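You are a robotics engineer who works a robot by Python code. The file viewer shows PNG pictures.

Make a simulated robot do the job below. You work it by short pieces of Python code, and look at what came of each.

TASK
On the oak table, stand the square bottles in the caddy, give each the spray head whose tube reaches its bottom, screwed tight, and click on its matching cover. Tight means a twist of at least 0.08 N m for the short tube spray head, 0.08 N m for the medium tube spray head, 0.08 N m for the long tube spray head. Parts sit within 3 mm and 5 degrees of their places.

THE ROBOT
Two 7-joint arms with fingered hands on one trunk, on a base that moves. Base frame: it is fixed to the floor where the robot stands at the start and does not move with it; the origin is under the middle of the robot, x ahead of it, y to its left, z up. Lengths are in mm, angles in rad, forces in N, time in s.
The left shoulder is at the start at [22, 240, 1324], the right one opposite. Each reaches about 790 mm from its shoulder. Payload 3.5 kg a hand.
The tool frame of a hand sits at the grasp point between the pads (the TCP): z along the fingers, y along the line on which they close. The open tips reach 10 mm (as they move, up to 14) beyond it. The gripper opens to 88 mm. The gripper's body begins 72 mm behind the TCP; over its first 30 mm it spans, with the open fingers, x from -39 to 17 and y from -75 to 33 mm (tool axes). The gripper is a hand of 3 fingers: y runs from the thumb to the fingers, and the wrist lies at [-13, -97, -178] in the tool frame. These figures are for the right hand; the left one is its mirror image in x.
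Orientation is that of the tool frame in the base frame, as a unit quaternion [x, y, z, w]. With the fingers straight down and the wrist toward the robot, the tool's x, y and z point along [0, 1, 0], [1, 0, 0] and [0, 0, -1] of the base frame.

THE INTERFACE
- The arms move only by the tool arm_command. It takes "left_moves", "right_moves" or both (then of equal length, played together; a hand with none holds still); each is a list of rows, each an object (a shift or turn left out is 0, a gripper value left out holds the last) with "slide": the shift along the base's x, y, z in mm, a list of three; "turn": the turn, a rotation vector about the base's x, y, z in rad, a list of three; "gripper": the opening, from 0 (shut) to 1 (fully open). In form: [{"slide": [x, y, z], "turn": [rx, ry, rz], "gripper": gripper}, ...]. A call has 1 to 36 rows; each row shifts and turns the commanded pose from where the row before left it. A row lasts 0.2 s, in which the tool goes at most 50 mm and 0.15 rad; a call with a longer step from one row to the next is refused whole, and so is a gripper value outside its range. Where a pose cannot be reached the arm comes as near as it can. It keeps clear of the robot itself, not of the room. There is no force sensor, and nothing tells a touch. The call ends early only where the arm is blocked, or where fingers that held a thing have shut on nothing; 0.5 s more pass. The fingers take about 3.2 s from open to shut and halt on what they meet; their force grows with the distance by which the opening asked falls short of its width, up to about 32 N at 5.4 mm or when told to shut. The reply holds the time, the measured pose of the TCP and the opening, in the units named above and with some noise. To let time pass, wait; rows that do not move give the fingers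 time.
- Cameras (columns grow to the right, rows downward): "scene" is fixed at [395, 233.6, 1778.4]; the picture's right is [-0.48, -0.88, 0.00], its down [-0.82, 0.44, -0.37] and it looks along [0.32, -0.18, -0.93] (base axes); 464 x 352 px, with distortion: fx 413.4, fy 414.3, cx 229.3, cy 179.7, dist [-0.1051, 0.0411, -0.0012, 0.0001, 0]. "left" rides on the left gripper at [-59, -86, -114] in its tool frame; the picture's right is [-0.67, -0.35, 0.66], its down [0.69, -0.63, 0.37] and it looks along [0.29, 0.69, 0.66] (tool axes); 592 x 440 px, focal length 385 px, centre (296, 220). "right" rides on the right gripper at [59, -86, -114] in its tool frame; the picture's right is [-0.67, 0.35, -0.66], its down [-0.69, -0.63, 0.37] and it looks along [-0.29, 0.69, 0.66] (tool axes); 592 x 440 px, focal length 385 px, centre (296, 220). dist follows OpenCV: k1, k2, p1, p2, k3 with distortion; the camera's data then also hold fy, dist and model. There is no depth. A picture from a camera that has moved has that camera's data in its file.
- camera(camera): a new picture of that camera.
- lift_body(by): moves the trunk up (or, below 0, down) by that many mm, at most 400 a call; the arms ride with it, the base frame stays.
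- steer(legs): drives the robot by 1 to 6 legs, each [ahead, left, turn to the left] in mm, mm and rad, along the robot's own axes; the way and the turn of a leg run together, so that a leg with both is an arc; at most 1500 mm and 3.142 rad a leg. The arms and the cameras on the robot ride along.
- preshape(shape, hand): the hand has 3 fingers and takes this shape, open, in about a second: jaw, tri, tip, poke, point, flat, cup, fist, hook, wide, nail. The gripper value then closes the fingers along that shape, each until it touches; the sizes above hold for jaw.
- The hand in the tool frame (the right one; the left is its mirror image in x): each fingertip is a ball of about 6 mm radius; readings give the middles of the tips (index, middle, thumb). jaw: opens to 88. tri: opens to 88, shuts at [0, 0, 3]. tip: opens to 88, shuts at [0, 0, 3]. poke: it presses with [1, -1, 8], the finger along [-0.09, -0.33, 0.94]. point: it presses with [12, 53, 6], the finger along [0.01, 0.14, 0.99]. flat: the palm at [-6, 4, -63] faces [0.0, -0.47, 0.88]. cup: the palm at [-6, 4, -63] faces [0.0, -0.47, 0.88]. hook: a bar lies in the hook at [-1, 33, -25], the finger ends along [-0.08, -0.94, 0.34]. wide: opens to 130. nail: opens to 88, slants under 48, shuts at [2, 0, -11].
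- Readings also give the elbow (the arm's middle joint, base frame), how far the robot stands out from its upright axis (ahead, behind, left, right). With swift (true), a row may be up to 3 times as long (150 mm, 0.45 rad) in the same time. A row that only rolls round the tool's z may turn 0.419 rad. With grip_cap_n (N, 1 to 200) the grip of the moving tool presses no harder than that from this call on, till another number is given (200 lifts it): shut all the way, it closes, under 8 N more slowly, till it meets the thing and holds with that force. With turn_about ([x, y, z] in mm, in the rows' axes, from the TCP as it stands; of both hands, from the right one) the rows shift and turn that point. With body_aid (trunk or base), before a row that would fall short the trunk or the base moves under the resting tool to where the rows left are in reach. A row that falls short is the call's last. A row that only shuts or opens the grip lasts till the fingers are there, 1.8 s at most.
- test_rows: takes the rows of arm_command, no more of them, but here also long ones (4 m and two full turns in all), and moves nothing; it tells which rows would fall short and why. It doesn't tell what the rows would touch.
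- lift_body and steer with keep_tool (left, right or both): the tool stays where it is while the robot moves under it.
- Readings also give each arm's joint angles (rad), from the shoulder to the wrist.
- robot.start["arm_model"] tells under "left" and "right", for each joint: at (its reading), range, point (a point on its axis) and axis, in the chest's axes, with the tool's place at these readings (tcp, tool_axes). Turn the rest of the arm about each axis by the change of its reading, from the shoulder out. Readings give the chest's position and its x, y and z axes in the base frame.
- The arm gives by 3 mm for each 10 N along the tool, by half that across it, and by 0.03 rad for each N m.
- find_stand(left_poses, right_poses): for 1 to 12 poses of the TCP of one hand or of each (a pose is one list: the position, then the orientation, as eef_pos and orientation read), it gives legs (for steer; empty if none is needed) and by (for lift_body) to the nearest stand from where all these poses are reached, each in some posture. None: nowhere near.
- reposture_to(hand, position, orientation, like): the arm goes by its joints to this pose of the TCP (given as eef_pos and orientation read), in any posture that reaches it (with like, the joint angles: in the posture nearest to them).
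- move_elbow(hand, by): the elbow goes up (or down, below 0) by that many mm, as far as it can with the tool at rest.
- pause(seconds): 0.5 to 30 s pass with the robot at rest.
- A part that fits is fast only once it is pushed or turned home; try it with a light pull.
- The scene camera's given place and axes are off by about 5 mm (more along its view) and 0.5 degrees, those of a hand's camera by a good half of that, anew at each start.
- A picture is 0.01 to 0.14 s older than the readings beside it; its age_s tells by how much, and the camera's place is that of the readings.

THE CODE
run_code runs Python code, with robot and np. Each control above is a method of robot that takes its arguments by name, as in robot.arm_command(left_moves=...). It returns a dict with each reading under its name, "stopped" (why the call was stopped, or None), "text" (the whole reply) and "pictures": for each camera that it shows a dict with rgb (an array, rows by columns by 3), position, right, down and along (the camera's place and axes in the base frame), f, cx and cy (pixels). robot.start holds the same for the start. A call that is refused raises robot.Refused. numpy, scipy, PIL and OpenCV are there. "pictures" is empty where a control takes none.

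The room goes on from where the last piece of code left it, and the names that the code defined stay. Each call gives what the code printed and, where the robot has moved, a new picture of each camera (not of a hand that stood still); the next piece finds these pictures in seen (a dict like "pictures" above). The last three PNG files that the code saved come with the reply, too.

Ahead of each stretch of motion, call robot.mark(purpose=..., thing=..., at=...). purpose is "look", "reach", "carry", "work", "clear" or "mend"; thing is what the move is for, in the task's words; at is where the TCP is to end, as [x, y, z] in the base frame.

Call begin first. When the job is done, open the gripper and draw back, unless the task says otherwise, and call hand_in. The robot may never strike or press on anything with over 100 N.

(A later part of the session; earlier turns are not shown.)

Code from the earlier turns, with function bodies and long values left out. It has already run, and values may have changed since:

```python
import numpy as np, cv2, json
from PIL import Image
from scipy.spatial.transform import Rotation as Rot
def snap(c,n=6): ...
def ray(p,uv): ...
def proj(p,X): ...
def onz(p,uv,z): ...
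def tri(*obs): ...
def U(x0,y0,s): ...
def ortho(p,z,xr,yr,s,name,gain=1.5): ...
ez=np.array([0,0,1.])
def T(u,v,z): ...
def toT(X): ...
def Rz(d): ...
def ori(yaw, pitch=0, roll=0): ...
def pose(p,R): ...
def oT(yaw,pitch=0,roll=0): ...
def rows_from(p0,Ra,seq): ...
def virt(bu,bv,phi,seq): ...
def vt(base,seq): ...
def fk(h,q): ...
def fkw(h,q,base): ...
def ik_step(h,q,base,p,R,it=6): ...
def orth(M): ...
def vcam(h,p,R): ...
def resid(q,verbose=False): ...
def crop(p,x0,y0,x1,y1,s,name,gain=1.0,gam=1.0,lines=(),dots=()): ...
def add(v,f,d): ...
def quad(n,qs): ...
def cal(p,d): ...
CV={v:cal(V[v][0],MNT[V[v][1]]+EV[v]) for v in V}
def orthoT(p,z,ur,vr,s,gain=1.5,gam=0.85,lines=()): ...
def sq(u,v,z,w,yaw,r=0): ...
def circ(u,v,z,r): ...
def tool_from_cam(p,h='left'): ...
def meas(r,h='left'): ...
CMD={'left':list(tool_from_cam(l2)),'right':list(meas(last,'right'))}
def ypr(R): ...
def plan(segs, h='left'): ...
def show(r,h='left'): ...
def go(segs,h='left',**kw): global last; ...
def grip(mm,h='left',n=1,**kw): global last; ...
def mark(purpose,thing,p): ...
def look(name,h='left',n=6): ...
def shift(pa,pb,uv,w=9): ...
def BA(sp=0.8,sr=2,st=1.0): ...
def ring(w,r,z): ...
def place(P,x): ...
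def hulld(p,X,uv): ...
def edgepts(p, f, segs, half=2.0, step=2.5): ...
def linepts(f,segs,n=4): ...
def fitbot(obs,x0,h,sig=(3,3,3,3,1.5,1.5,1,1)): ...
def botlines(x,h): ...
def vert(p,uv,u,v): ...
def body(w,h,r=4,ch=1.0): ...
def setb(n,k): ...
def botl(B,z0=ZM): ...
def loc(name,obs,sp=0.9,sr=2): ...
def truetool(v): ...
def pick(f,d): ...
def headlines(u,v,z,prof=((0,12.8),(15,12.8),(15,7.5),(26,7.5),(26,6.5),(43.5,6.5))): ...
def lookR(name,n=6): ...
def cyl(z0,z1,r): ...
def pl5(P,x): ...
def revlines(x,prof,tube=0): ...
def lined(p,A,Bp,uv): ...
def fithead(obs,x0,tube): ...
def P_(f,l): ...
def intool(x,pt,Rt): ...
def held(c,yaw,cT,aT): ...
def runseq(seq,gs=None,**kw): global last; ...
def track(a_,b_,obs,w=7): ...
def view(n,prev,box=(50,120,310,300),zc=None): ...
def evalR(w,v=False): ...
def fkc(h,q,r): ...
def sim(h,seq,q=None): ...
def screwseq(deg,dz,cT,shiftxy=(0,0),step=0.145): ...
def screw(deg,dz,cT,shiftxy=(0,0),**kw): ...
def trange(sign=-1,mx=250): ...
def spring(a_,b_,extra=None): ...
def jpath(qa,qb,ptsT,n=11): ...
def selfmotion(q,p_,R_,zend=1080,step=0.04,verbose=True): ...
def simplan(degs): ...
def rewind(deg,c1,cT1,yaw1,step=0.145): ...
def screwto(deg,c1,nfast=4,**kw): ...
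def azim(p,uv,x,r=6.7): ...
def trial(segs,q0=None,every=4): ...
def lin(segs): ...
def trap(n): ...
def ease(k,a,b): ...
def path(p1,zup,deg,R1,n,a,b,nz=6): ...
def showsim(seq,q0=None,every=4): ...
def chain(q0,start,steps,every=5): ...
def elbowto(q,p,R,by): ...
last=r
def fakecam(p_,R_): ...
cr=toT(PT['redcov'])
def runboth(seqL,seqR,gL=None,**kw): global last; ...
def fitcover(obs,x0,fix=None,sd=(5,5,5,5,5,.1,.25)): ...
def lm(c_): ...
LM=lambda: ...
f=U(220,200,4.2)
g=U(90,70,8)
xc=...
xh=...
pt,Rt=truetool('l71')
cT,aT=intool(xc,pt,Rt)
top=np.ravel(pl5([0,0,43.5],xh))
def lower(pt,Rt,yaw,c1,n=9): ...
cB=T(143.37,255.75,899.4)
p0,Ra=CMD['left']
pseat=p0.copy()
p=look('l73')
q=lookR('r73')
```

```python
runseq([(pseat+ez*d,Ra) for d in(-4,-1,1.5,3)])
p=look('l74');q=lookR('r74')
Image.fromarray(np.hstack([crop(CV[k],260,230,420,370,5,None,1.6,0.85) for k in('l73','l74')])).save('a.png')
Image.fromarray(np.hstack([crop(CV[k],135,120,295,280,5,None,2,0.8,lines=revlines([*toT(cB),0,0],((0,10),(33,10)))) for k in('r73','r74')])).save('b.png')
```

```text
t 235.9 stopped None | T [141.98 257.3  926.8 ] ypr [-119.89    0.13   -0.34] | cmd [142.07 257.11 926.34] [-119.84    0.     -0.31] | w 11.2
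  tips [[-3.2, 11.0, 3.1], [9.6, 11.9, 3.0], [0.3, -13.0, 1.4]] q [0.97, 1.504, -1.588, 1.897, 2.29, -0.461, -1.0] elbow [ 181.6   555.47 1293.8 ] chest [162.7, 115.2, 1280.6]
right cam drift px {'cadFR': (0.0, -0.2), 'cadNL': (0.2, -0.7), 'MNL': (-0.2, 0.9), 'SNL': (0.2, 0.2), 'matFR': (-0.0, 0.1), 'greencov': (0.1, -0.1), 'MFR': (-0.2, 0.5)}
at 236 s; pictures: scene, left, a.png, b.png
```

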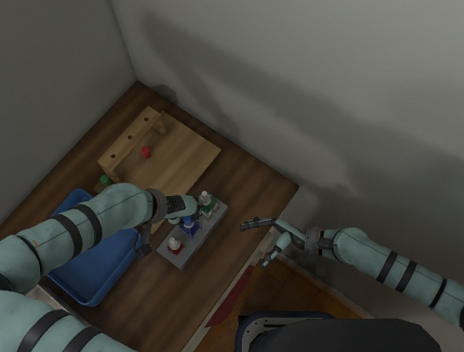

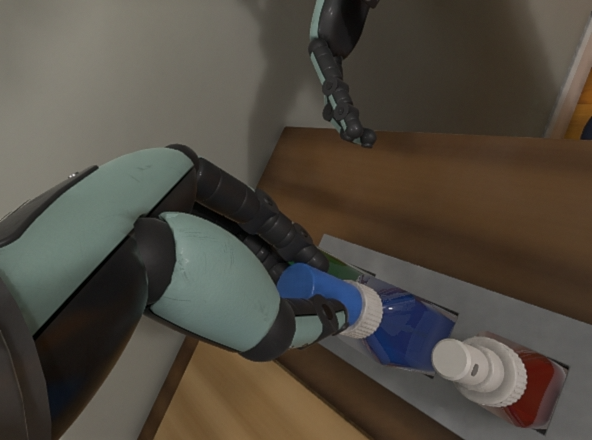

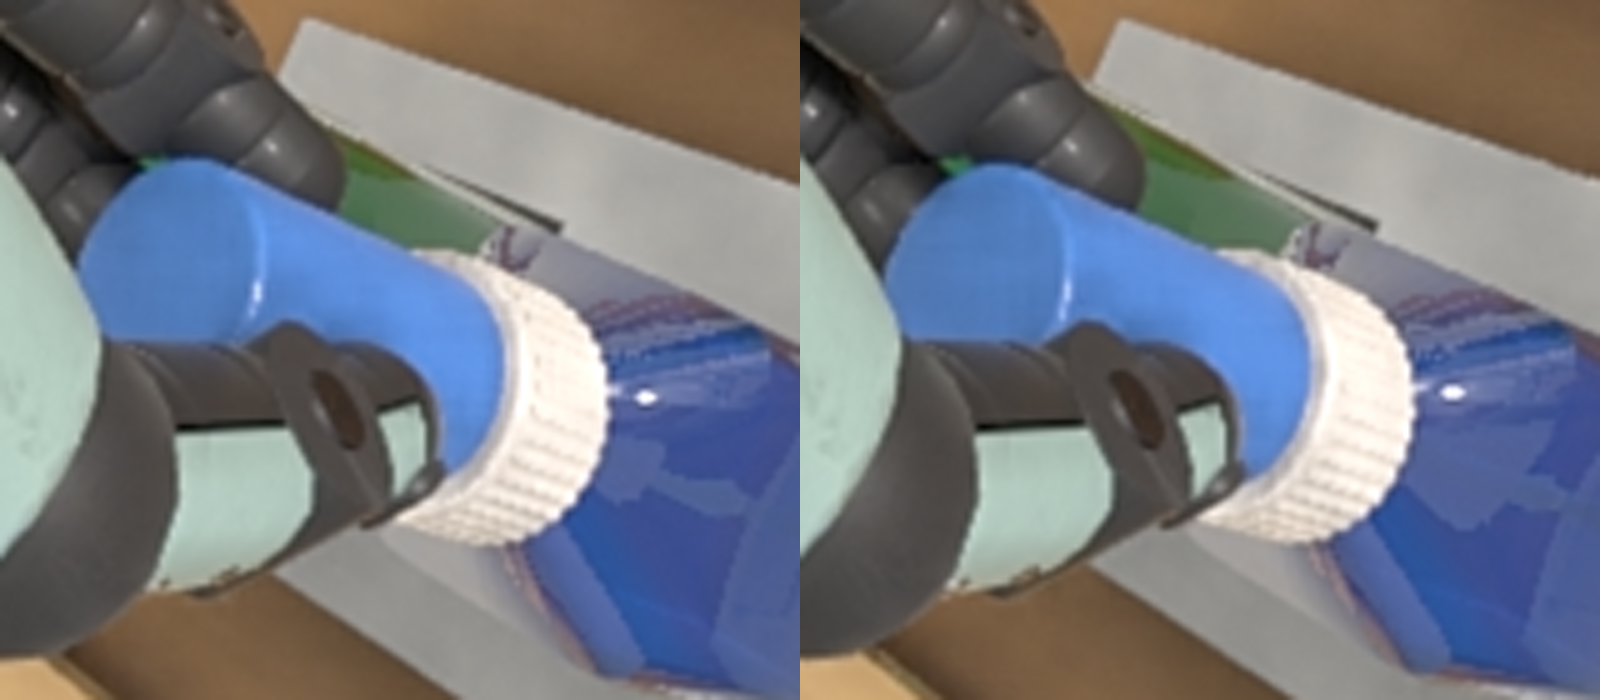

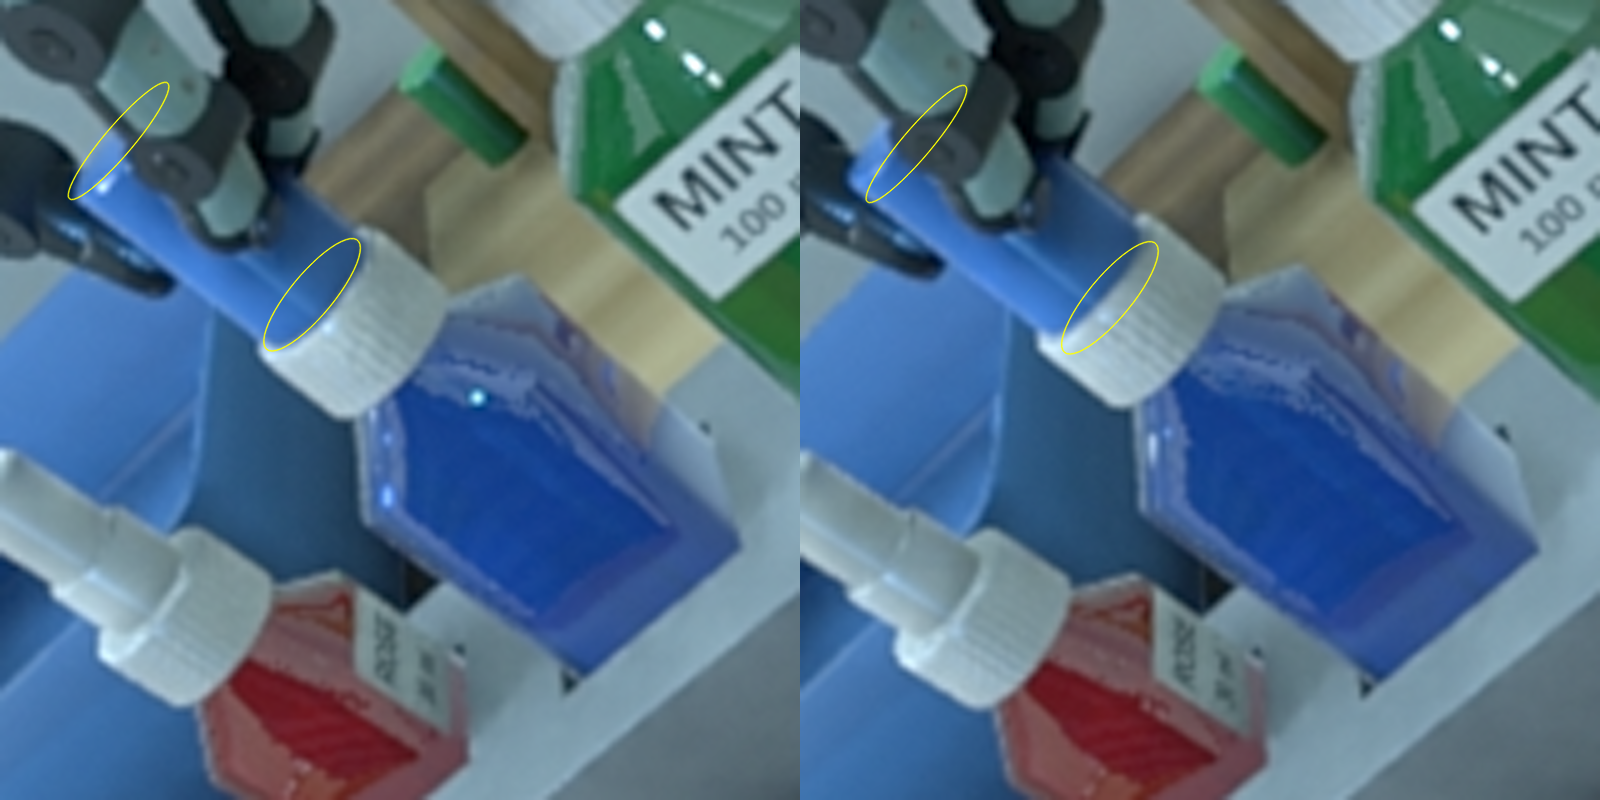

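```python
runseq([(pseat+ez*d,Ra) for d in(1.5,-0.5,-1.5)])
mark('clear','blue cover',pseat+ez*45)
grip(32)
Rr_=oT(-90,0,38);kT=np.array([1.9,0.6,2.8]);pr=T(cr[0],cr[1],841.5-13)-Rr_@kT
p0=CMD['left'][0]
def clear(seq):
    obs=[T(143,195,z_) for z_ in(885,910,938)]+[T(143,256,z_) for z_ in(875,900,925)]+[T(143,311,z_) for z_ in(860,885,908)]
    for nm,o_ in(('cam',[-59,-86,-114]),('tipF',[2,22,3]),('tipT',[0,-22,3]),('thumbbase',[0,-50,-60]),('wrist',[13,-97,-178])):
        d=[(min(np.linalg.norm(p_+R_@o_-x_) for x_ in obs),i) for i,(p_,R_) in enumerate(seq) if i>3];print(nm,np.round(min(d),0),end='; ')
    print()
segs=[dict(p=p0+ez*48,n=5),dict(p=(pr-Rr_[:,2]*32)*[1,1,0]+ez*(p0[2]+48),R=Rr_,n=11,ov=2,g=38),dict(p=pr-Rr_[:,2]*32,n=8,ov=5)]
seq=plan(segs)[1];rs=showsim(seq,every=2);clear(seq)
print(robot.test_rows(left_moves=plan(segs)[0])['text'][:300])
q=lookR('r75');crop(q,100,40,400,340,4,'b.png',2.0,0.8)
```

```text
t 236.8 stopped None | T [142.12 256.9  923.8 ] ypr [-119.89    0.13   -0.34] | cmd [142.07 257.11 921.84] [-119.84    0.     -0.31] | w 11.3
  tips [[-3.2, 11.0, 3.1], [9.6, 11.9, 3.0], [-0.4, -12.2, 2.2]] q [0.962, 1.494, -1.587, 1.888, 2.286, -0.454, -1.005] elbow [ 184.01  553.78 1290.5 ] chest [162.4, 115.1, 1280.7]
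t 238.2 stopped None | T [141.3  255.86 922.4 ] ypr [-119.89    0.13   -0.34] | cmd [142.07 257.11 921.84] [-119.84    0.     -0.31] | w 30.6
  tips [[-4.8, 21.8, 3.2], [9.7, 21.4, 2.9], [-0.1, -23.6, 3.5]] q [0.962, 1.494, -1.587, 1.888, 2.286, -0.454, -1.005] elbow [ 184.01  553.78 1290.5 ] chest [162.7, 115.2, 1280.6]
   0 [142. 257. 926.] -120 [ 0.96  1.49 -1.58  1.88  2.3  -0.47 -1.01] [ 184.  553. 1289.] [ 202.  334. 1104.]
   2 [142. 257. 953.] -120 [ 1.02  1.55 -1.59  1.93  2.3  -0.51 -0.95] [ 182.  561. 1306.] [ 202.  334. 1131.]
   4 [158. 250. 970.] -118 [ 1.09  1.58 -1.61  1.95  2.21 -0.49 -0.85] [ 180.  563. 1318.] [ 205.  332. 1149.]
   6 [200. 230. 970.] -112 [ 1.19  1.55 -1.73  1.9   1.85 -0.35 -0.56] [ 183.  549. 1323.] [ 213.  322. 1150.]
   8 [255. 204. 970.] -104 [ 1.23  1.48 -1.76  1.82  1.08 -0.32  0.19] [ 187.  529. 1318.] [ 222.  303. 1144.]
   10 [305. 180. 953.] -96 [ 1.01  1.36 -1.5   1.67  0.66 -0.48  0.57] [ 190.  516. 1272.] [ 232.  280. 1114.]
   12 [335. 166. 912.] -91 [ 0.86  1.2  -1.36  1.48  0.41 -0.53  0.72] [ 184.  496. 1220.] [ 239.  263. 1062.]
   14 [339. 164. 872.] -90 [ 0.78  1.09 -1.31  1.34  0.27 -0.49  0.76] [ 174.  486. 1186.] [ 240.  261. 1020.]
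   16 [339. 164. 855.] -90 [ 0.75  1.05 -1.3   1.28  0.22 -0.46  0.77] [ 169.  481. 1173.] [ 240.  261. 1003.]
   16 [339. 164. 855.] -90 [ 0.75  1.05 -1.3   1.28  0.22 -0.46  0.77] [ 169.  481. 1173.] [ 240.  261. 1003.]
cam [80. 14.]; tipF [45.  4.]; tipT [51.  4.]; thumbbase [118.   4.]; wrist [125.  16.]; 
every row is in reach
left fingertips at the last pose, as now bent (base frame): [[879.0, 173.0, 849.0], [889.0, 178.0, 859.0], [863.0, 216.0, 852.0]]
right cam drift px {'cadFR': (0.1, -0.3), 'cadNL': (0.2, -0.4), 'MNL': (-0.1, 0.6), 'SNL': (0.3, -0.1), 'matFR': (-0.1, -0.1), 'greencov': (0.3, 0.0), 'MFR': (0.1, -0.3)}
at 238 s; pictures: scene, left, b.png
```

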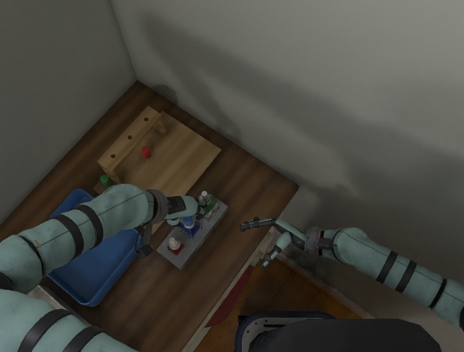

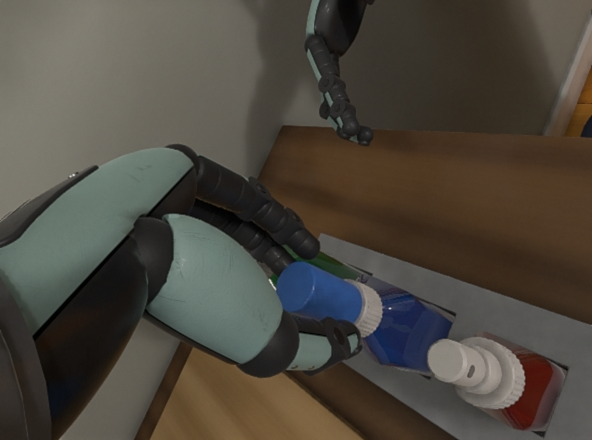

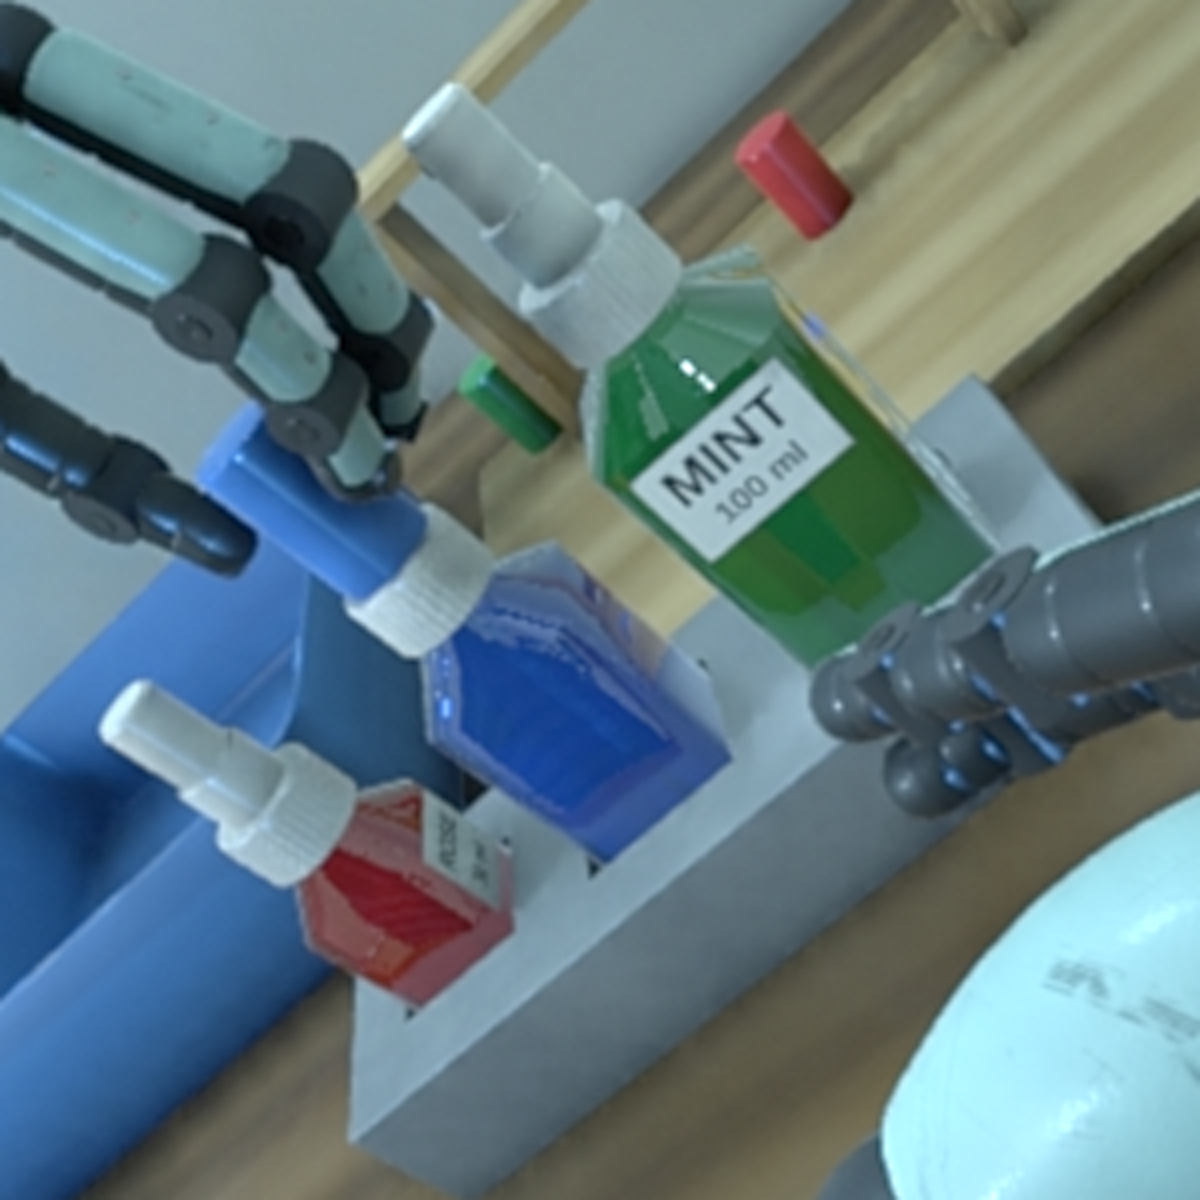

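```python
pre=pr-Rr_[:,2]*42
segs=[dict(p=p0+ez*46,n=5),dict(p=pre*[1,1,0]+ez*(p0[2]+46),R=Rr_,n=14,ov=2,g=38),dict(p=pre,n=9,ov=8)]
seq=plan(segs)[1];clear(seq);print([toT(s_[0]).round().tolist() for s_ in seq[-7:]])
mark('reach','red cover',pr)
go(segs)
p=look('l76');q=lookR('r76')
crop(p,160,120,592,440,3.2,'a.png',1.8,0.85,dots=LM());lm(p)
crop(q,220,0,370,130,8,'b.png',2.0,0.8)
```

```text
cam [71. 14.]; tipF [43.  5.]; tipT [47.  4.]; thumbbase [115.   4.]; wrist [125.  17.]; 
[[279.0, 190.0, 942.0], [297.0, 181.0, 924.0], [312.0, 174.0, 906.0], [324.0, 168.0, 889.0], [331.0, 165.0, 875.0], [333.0, 164.0, 866.0], [333.0, 164.0, 863.0]]
t 242.2 stopped None | T [333.37 163.07 860.7 ] ypr [-90.42  -0.06  37.66] | cmd [333.11 163.83 862.63] [-90.  -0.  38.] | w 35.9
  tips [[-4.8, 24.5, 3.8], [9.6, 24.8, 3.3], [0.9, -24.8, 3.3]] q [0.709, 1.072, -1.215, 1.356, 0.297, -0.511, 0.674] elbow [ 173.55  490.92 1172.2 ] chest [163.0, 115.0, 1280.2]
right cam drift px {'cadFR': (0.4, -0.4), 'cadNL': (0.3, -0.4), 'MNL': (0.2, -0.1), 'SNL': (0.4, -0.3), 'matFR': (-0.1, -0.2), 'greencov': (0.1, 0.0), 'MFR': (0.3, -0.2)}
{'bluecov': (377, 199), 'matFR': (300, 225), 'rackFR': (181, 282), 'rackNR': (176, 228), 'redcov': (345, 319)}
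at 242 s; pictures: scene, left, a.png, b.png
```

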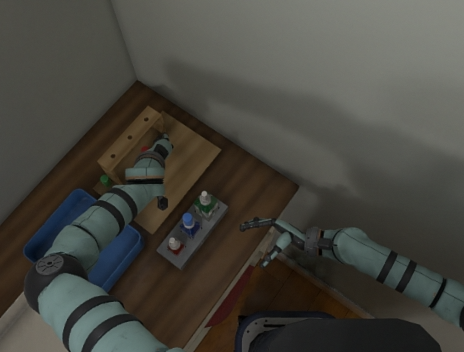

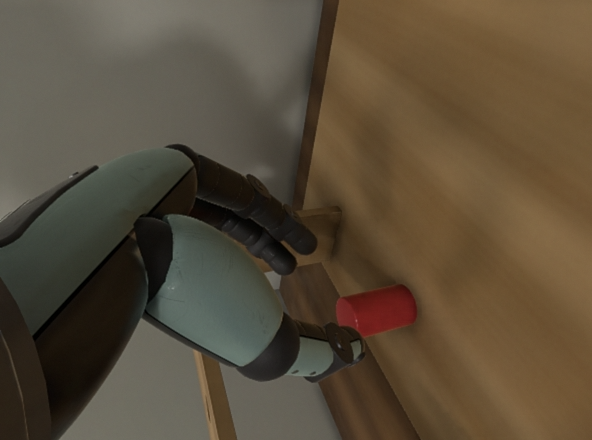

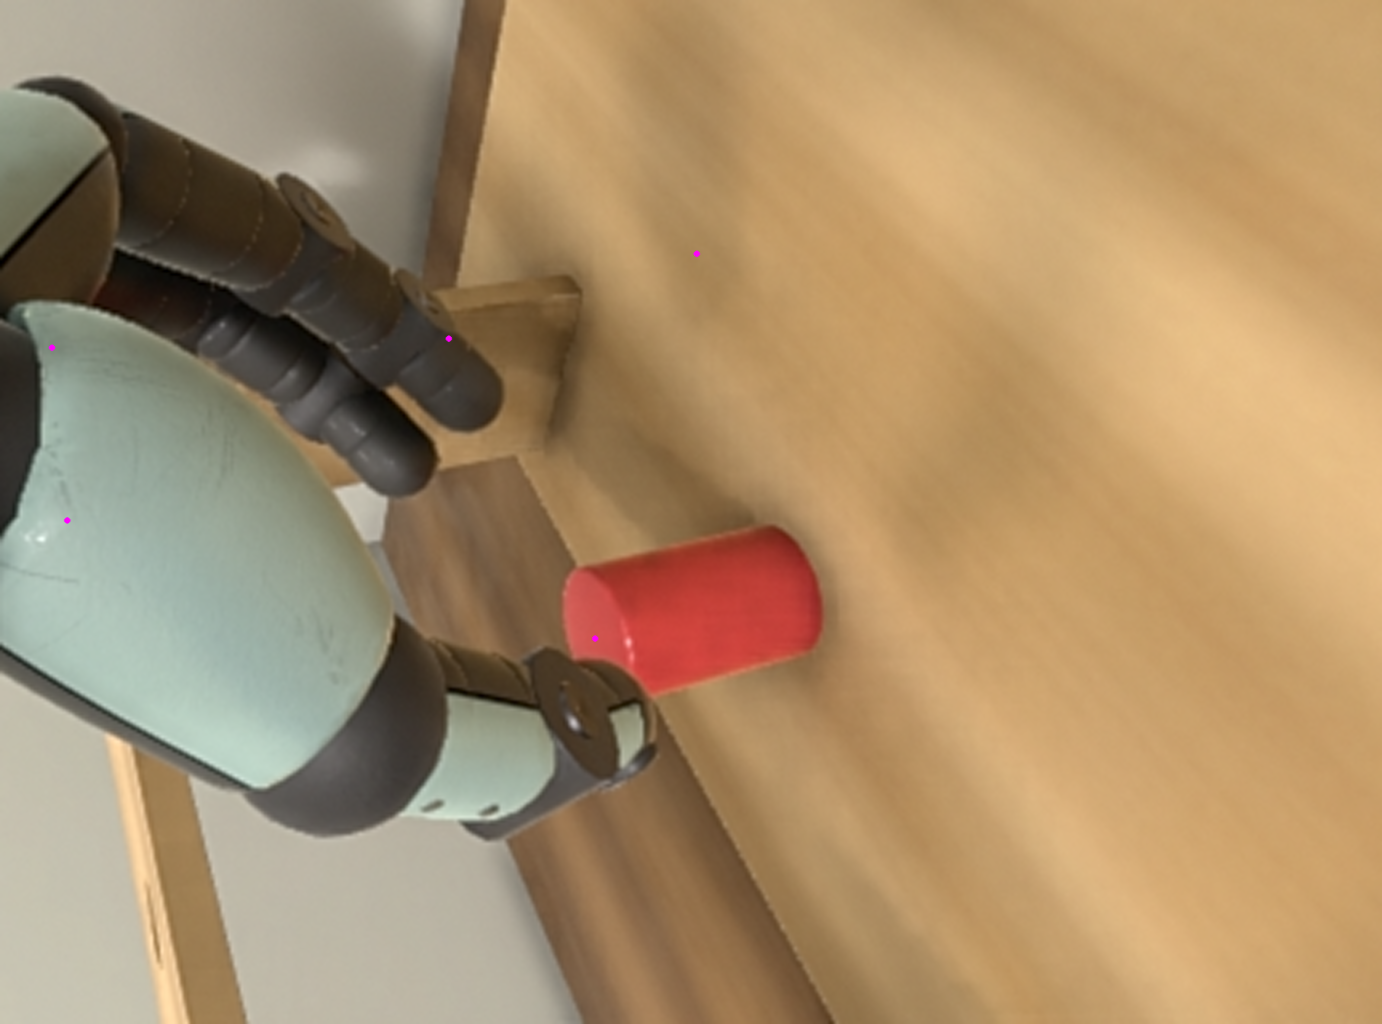

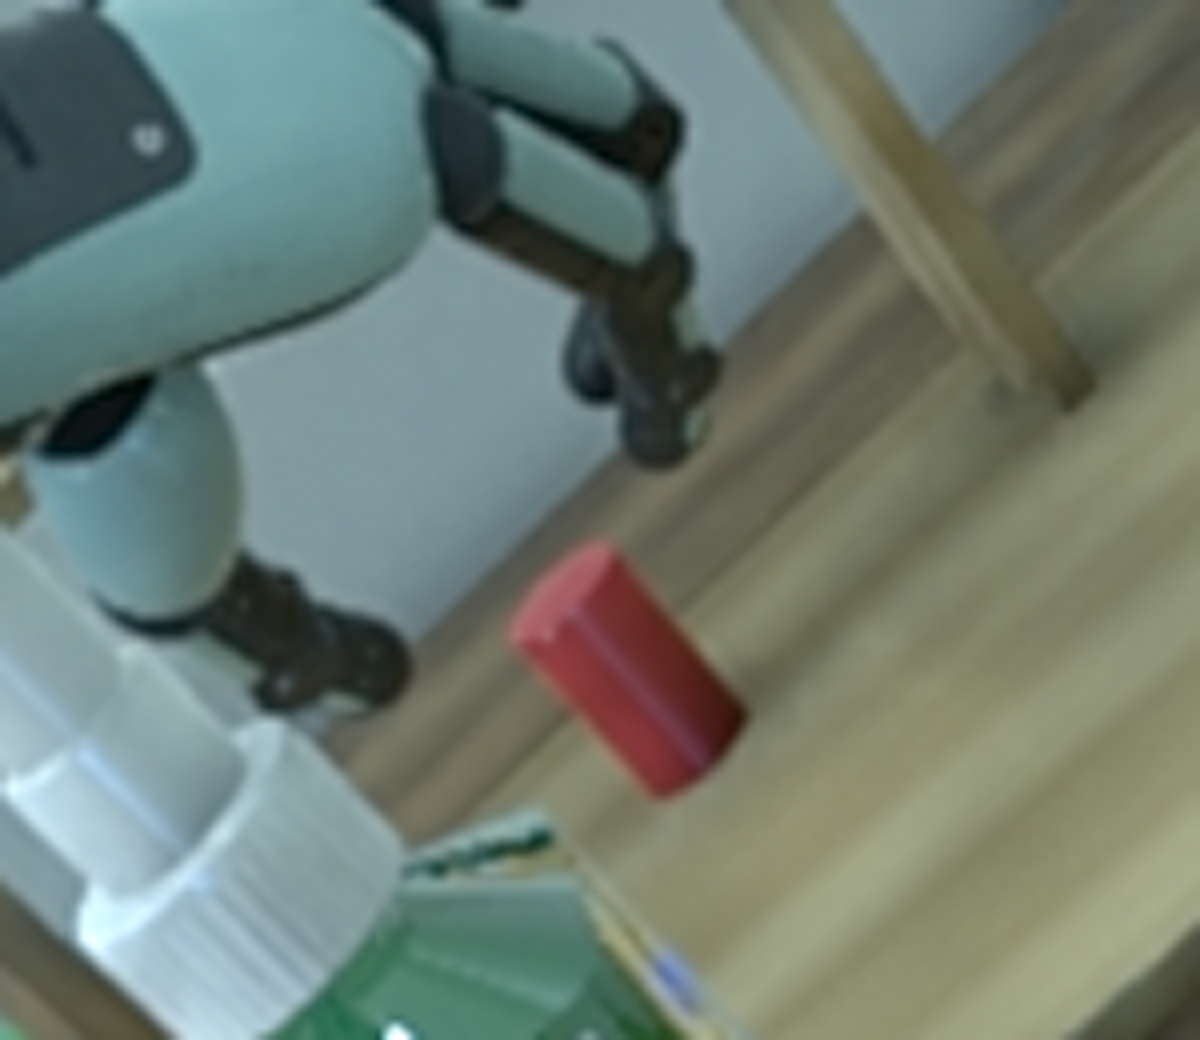

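```python
f=U(160,120,3.2);g=U(220,0,8);CR,CH=10.0,33.1
x=fitcover([(p,[f(*a) for a in[(563,605),(568,578),(584,567),(650,551),(720,535),(768,525),(800,545),(820,590),(821,630),(806,654),(740,672),(670,690),(570,645)]]),
 (q,[g(*a) for a in[(511,634),(540,580),(604,538),(670,622),(747,716),(715,768),(660,800),(585,718)]])],[cr[0],cr[1],808.3],sd=(2,2,2,.1,.1,.1,.25))
pt,Rt=truetool('l76');print(toT(pt),ypr(Rt))
assert np.linalg.norm(x[:2]-cr[:2])<2.5
CMD['left']=[pt,CMD['left'][1]]
pr=T(x[0],x[1],x[2]+33-13)-Rr_@kT
go([dict(p=pr,n=7,g=29)])
p=look('l77');q=lookR('r77')
crop(p,220,200,420,400,6,'a.png',1.8,0.85)
crop(q,220,0,370,130,8,'b.png',2.0,0.8)
```

```text
cover u v z tu tv r h [360.66 163.86 809.46   0.01  -0.    10.01  33.03] sd [0.43 0.26 0.33 0.1  0.1  0.06 0.2 ] rms 0.54
[333.18 164.19 862.83] [-90.61  -0.34  37.6 ]
t 243.9 stopped None | T [357.97 162.95 829.9 ] ypr [-90.42  -0.06  37.66] | cmd [357.44 164.46 830.49] [-90.  -0.  38.] | w 29.6
  tips [[-4.7, 20.0, 3.4], [9.2, 21.2, 3.2], [-0.8, -21.1, 2.3]] q [0.71, 0.969, -1.223, 1.119, 0.23, -0.346, 0.621] elbow [ 159.98  471.34 1153.8 ] chest [163.2, 114.7, 1280.2]
right cam drift px {'cadFR': (0.1, -0.0), 'cadNL': (-0.2, 0.3), 'MNL': (0.1, -0.4), 'SNL': (0.1, -0.4), 'matFR': (-0.3, -0.2), 'greencov': (1.3, -1.6), 'MFR': (-0.3, -0.4)}
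at 244 s; pictures: scene, left, a.png, b.png
```

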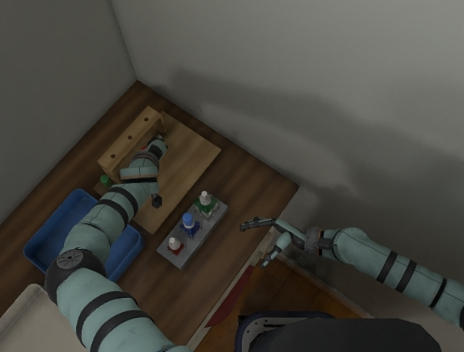

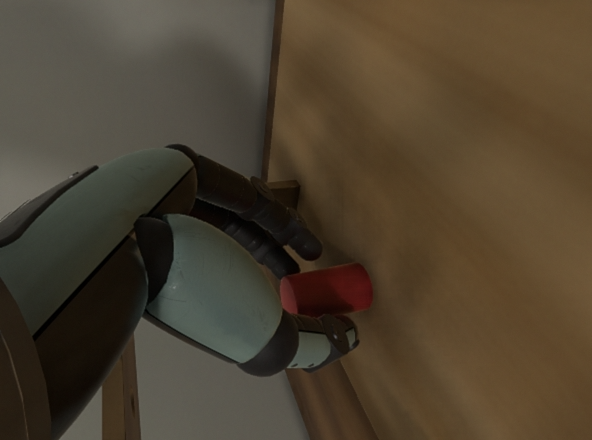

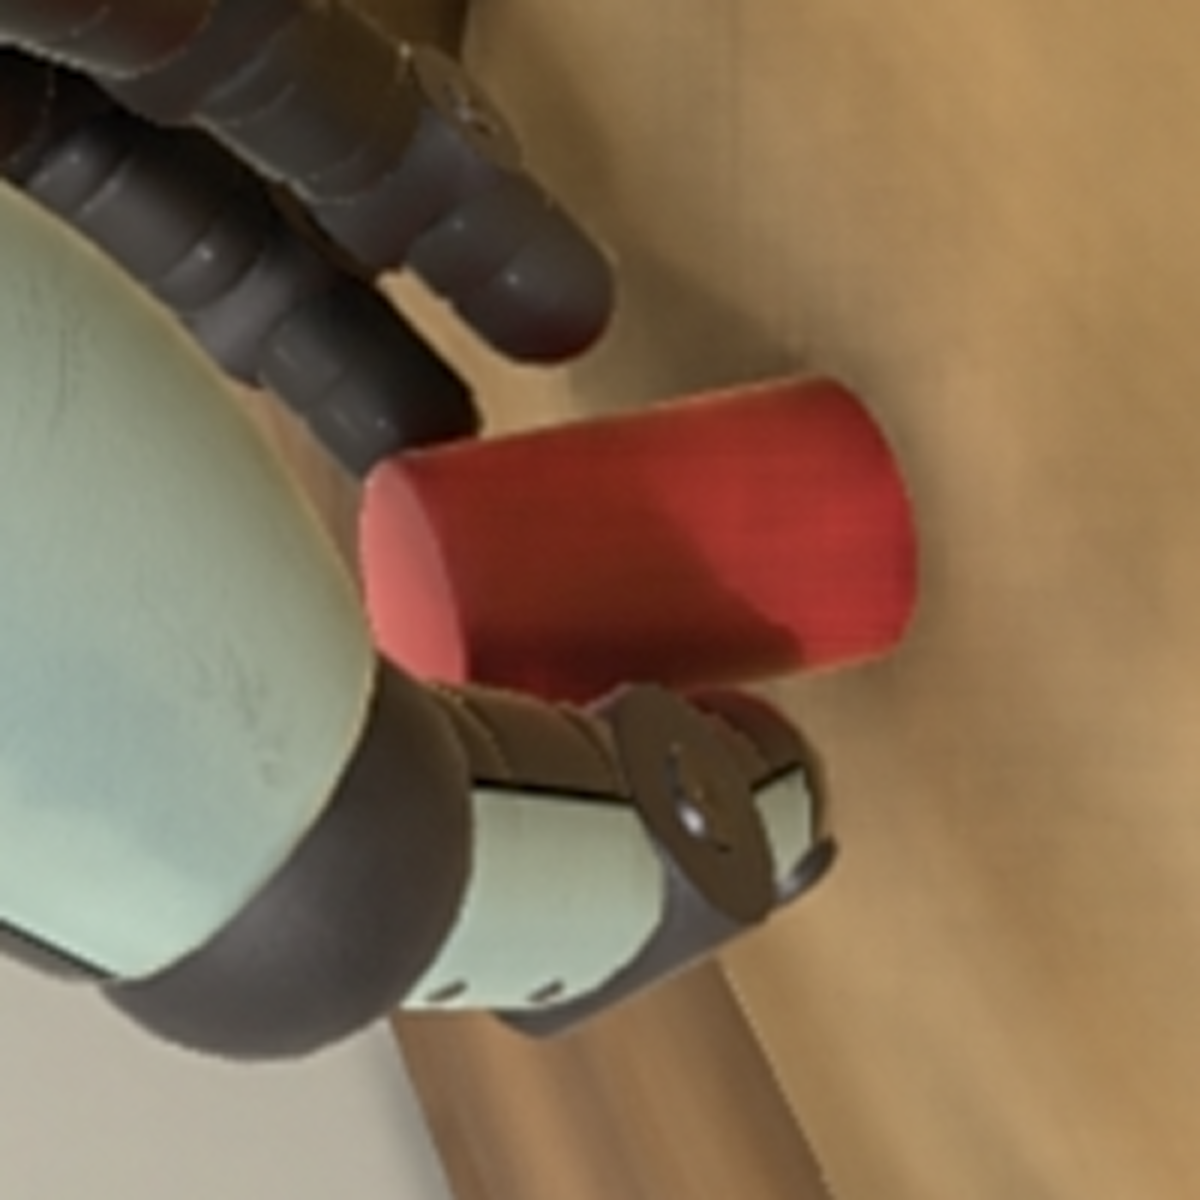

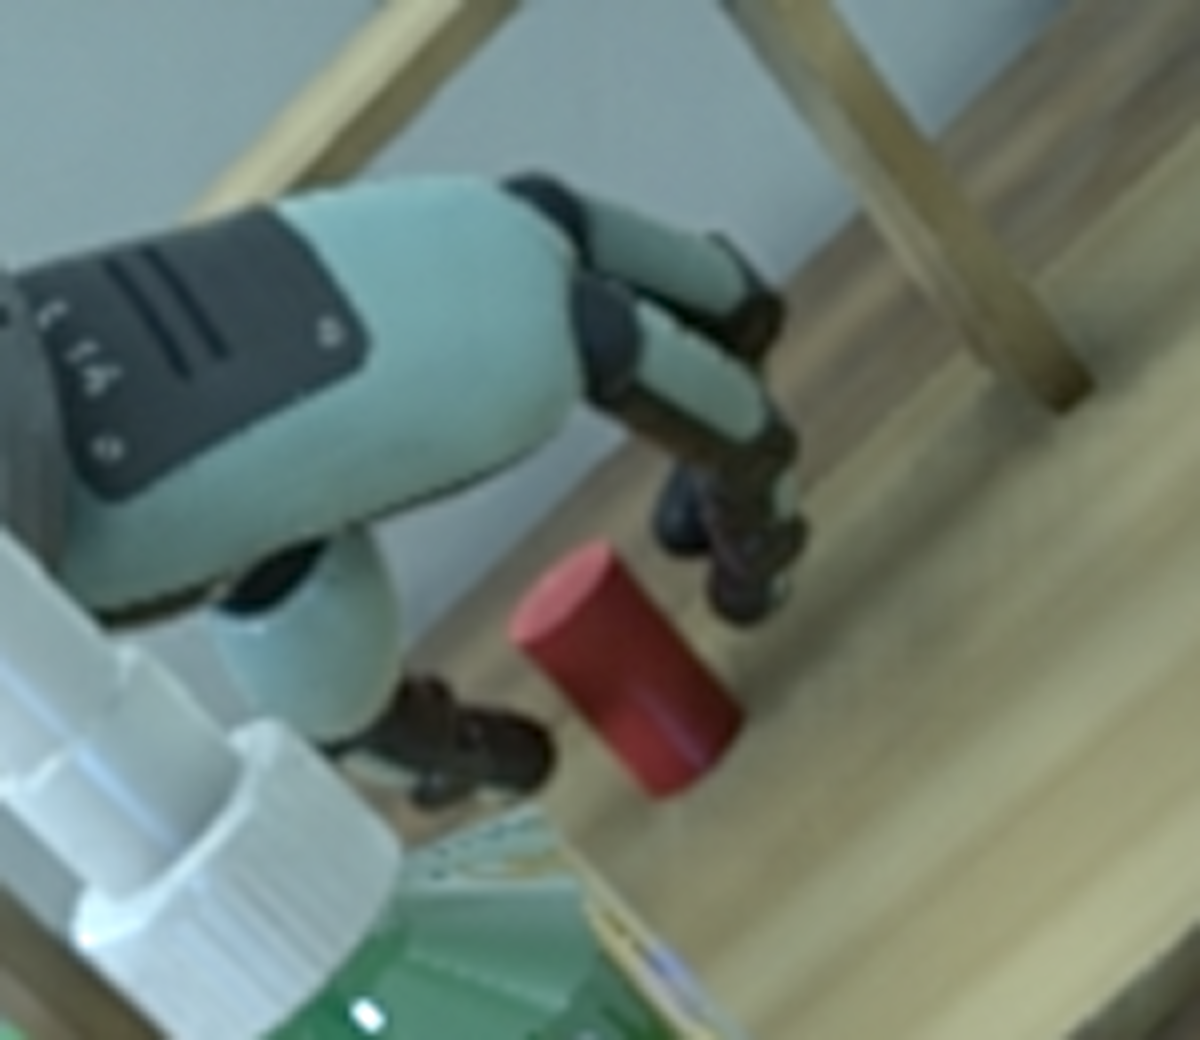

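```python
f=U(220,200,6)
x=fitcover([(p,[f(*a) for a in[(359,540),(366,480),(390,455),(500,433),(650,404),(780,380),(820,375),(870,412),(905,480),(918,560),(912,620),(890,653),(800,671),(730,684),(370,620)]])],[cr[0],cr[1],808.3],sd=(2,2,2,.2,.2,.05,.15))
pt,Rt=truetool('l77');k_=Rt.T@(T(x[0],x[1],x[2]+20)-pt);print(k_, 'offset uv',toT(T(x[0],x[1],0))-toT(pt+Rt@kT))
d=(T(x[0],x[1],0)-(pt+Rt@kT))*[1,1,0]
if np.linalg.norm(d)<1.6:
    grip(0,grip_cap_n=12)
    p=look('l78');q=lookR('r78')
    crop(p,220,200,420,400,6,'a.png',1.8,0.85)
    crop(q,170,0,370,170,6,'b.png',2.0,0.8)
```

```text
cover u v z tu tv r h [361.26 163.15 808.38   0.09  -0.05  10.    33.11] sd [0.55 0.42 0.35 0.21 0.2  0.05 0.14] rms 0.33
[ 1.81 -0.15  3.96] offset uv [   0.64    0.75 -829.35]
t 245.4 stopped None | T [357.71 162.85 830.2 ] ypr [-90.42  -0.06  37.66] | cmd [357.44 164.46 830.49] [-90.  -0.  38.] | w 15.6
  tips [[-5.3, 9.3, 1.8], [10.0, 13.9, 3.6], [-1.5, -11.9, 0.7]] q [0.71, 0.969, -1.223, 1.119, 0.23, -0.347, 0.623] elbow [ 159.98  471.34 1153.8 ] chest [163.0, 114.8, 1280.2]
right cam drift px {'cadFR': (0.3, -0.1), 'cadNL': (0.2, -0.3), 'MNL': (0.3, -0.3), 'SNL': (0.3, -0.3), 'matFR': (0.1, 0.1), 'greencov': (1.5, -1.4), 'MFR': (0.1, -0.2)}
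at 245 s; pictures: scene, left, a.png, b.png
```

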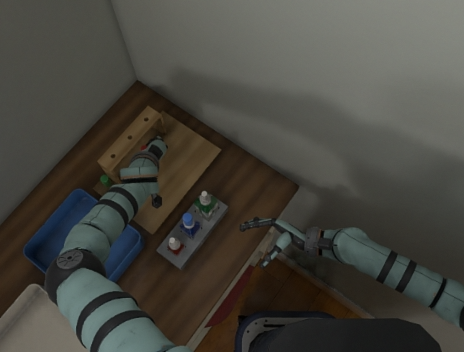

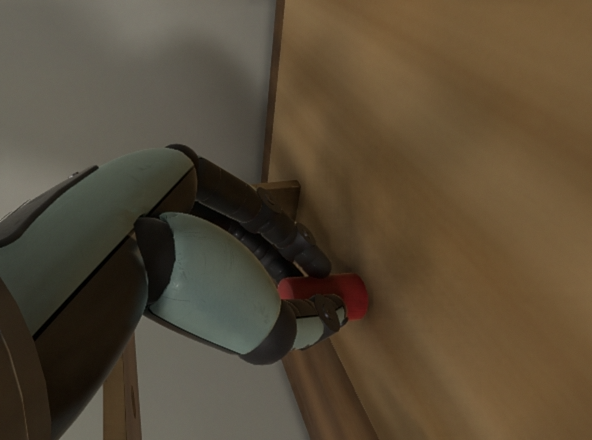

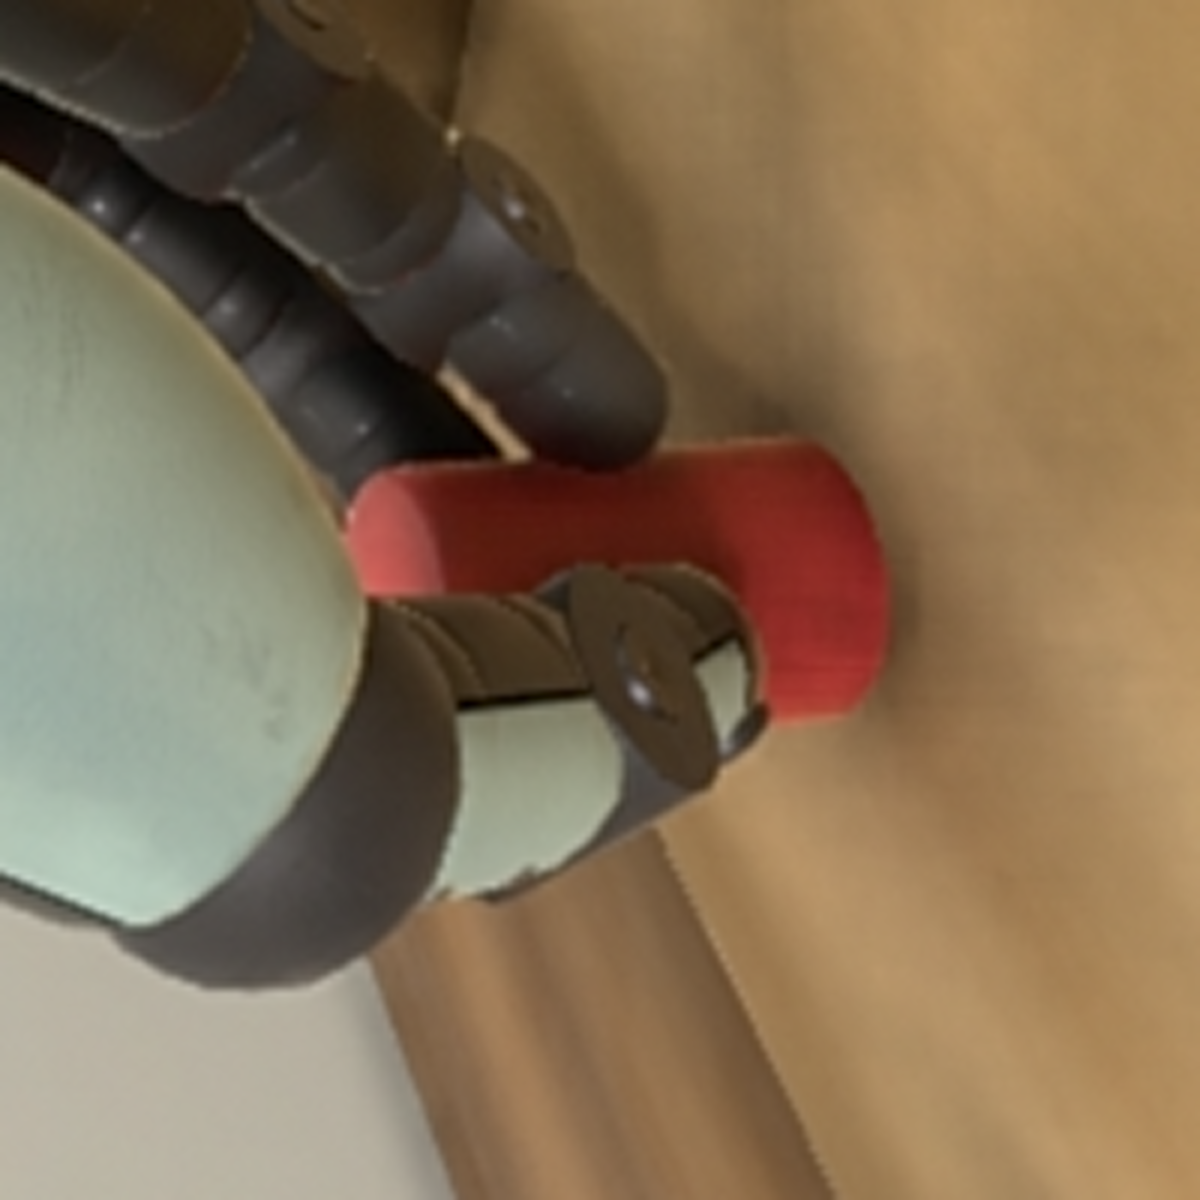

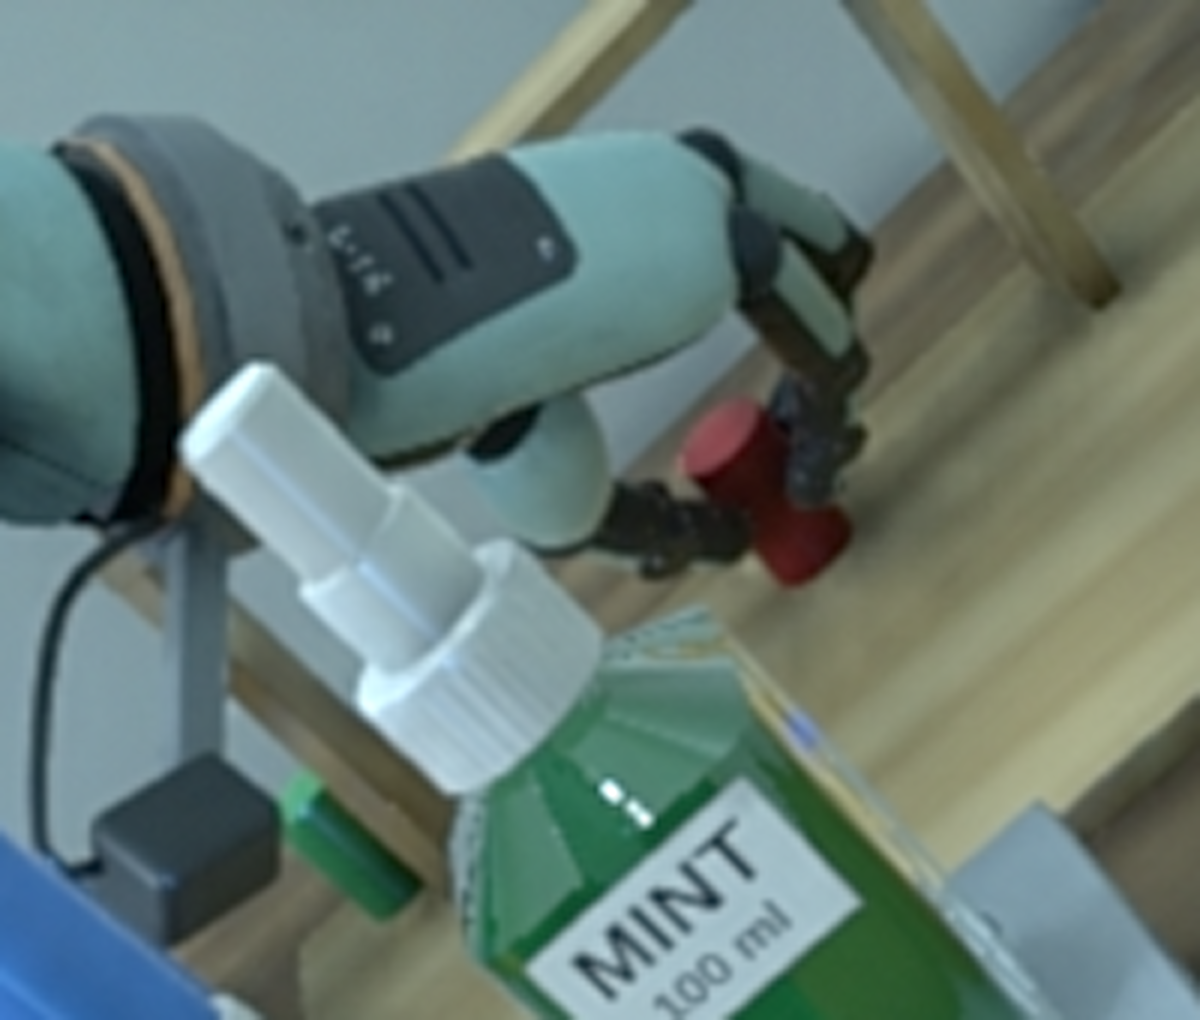

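```python
g=U(170,0,6)
x=fitcover([(p,[f(*a) for a in[(347,530),(360,490),(390,466),(460,459),(680,446),(750,441),(800,437),(845,470),(878,540),(888,610),(880,670),(850,713),(790,722)]]),
 (q,[g(*a) for a in[(680,460),(700,420),(742,397),(705,500),(770,572),(795,585),(830,565),(851,530)]])],[cr[0]+4,cr[1],809],sd=(4,4,4,15,15,.05,.15))
pt,Rt=truetool('l78');cT,aT=intool(x,pt,Rt);print(cT,aT,np.degrees(np.arcsin(aT[:2])))
def tipsrel():
    for t_ in np.array(last['left_fingertips'] if 'left_fingertips' in last else tips_(last)): pass
for t_ in([-5.3,9.3,1.8],[10,13.9,3.6],[-1.5,-11.9,0.7]):
    w=np.array(t_)-cT;h_=-w@aT;print('height',h_.round(1),'radial',(w+h_*aT).round(1),np.linalg.norm(w+h_*aT).round(1))
```

```text
cover u v z tu tv r h [366.86 163.79 810.25   2.23  -7.72  10.    33.03] sd [0.63 0.48 0.31 1.32 1.56 0.05 0.16] rms 0.68
[-4.77 -0.79 22.19] [-0.5  -0.04  0.87] [-29.89  -2.06]
height 17.8 radial [-9.4  9.4 -5. ] 14.2
height 24.0 radial [ 2.8 13.8  2.2] 14.3
height 19.8 radial [ -6.6 -11.8  -4.3] 14.2
at 245 s; pictures: none, as the robot has not moved
```

```python
p0,Ra=CMD['left']
best=None
for yb in(-90,-75,-60):
    p1,R1=held(T(143.6,310.4,921),yb,cT,aT)
    segs=[dict(p=p0-Ra[:,2]*50,n=6),dict(p=(p0-Ra[:,2]*50)*[1,1,0]+ez*960,n=7,ov=3),dict(p=p1*[1,1,0]+ez*960,R=R1,n=12,ov=5),dict(p=p1,n=4,ov=3)]
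    seq=plan(segs)[1];rs=sim('left',seq);print(yb,ypr(R1),rs[-1],max(o[0][5] for o in rs));clear(seq)
    if best is None: best=segs
rs=showsim(plan(best)[1],every=2)
```

```text
-90 [-89.37   2.37  29.89] (array([ 0.29,  1.58, -1.11,  2.41,  0.11, -1.  ,  1.24]), array([ 155.43,  629.8 , 1263.29]), array([  59.99,  413.8 , 1099.54])) -0.3554503422553042
cam [70.  4.]; tipF [37. 17.]; tipT [38. 17.]; thumbbase [103.  12.]; wrist [138.   4.]; 
-75 [-74.37   2.37  29.89] (array([ 0.33,  1.45, -1.1 ,  2.43,  0.33, -1.4 ,  1.44]), array([ 158.62,  613.79, 1229.42]), array([  36.08,  388.64, 1099.54])) -0.3554503422553042
cam [70.  4.]; tipF [36. 17.]; tipT [38. 17.]; thumbbase [98. 11.]; wrist [138.   4.]; 
-60 [-59.37   2.37  29.89] (array([ 0.36,  1.31, -1.06,  2.41,  0.57, -1.79,  1.67]), array([ 157.72,  592.29, 1192.54]), array([  19.5 ,  358.15, 1099.54])) -0.3554503422553042
cam [70.  4.]; tipF [38. 17.]; tipT [38. 17.]; thumbbase [93. 11.]; wrist [138.   4.]; 
   0 [355. 164. 833.] -90 [ 0.7   0.97 -1.21  1.12  0.22 -0.36  0.63] [ 159.  473. 1150.] [256. 261. 981.]
   2 [342. 164. 850.] -90 [ 0.7   1.02 -1.2   1.26  0.26 -0.45  0.65] [ 164.  485. 1161.] [243. 261. 998.]
   4 [329. 164. 884.] -90 [ 0.72  1.12 -1.21  1.43  0.35 -0.56  0.67] [ 173.  499. 1184.] [ 229.  261. 1032.]
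   6 [314. 174. 925.] -90 [ 0.75  1.24 -1.21  1.62  0.45 -0.66  0.69] [ 181.  520. 1214.] [ 216.  272. 1074.]
   8 [279. 201. 956.] -90 [ 0.7   1.38 -1.17  1.87  0.48 -0.76  0.78] [ 181.  553. 1242.] [ 185.  299. 1106.]
   10 [232. 237. 960.] -90 [ 0.58  1.48 -1.12  2.1   0.4  -0.85  0.93] [ 174.  585. 1256.] [ 143.  338. 1113.]
   12 [184. 274. 960.] -89 [ 0.45  1.56 -1.1   2.29  0.29 -0.92  1.09] [ 165.  611. 1268.] [ 102.  376. 1115.]
   14 [149. 301. 957.] -89 [ 0.35  1.6  -1.09  2.4   0.18 -0.98  1.2 ] [ 158.  626. 1274.] [  71.  404. 1114.]
   16 [137. 310. 945.] -89 [ 0.29  1.58 -1.11  2.41  0.11 -1.    1.24] [ 155.  630. 1266.] [  60.  414. 1102.]
   17 [137. 310. 943.] -89 [ 0.29  1.58 -1.11  2.41  0.11 -1.    1.24] [ 155.  630. 1263.] [  60.  414. 1100.]
at 245 s; pictures: none, as the robot has not moved
```

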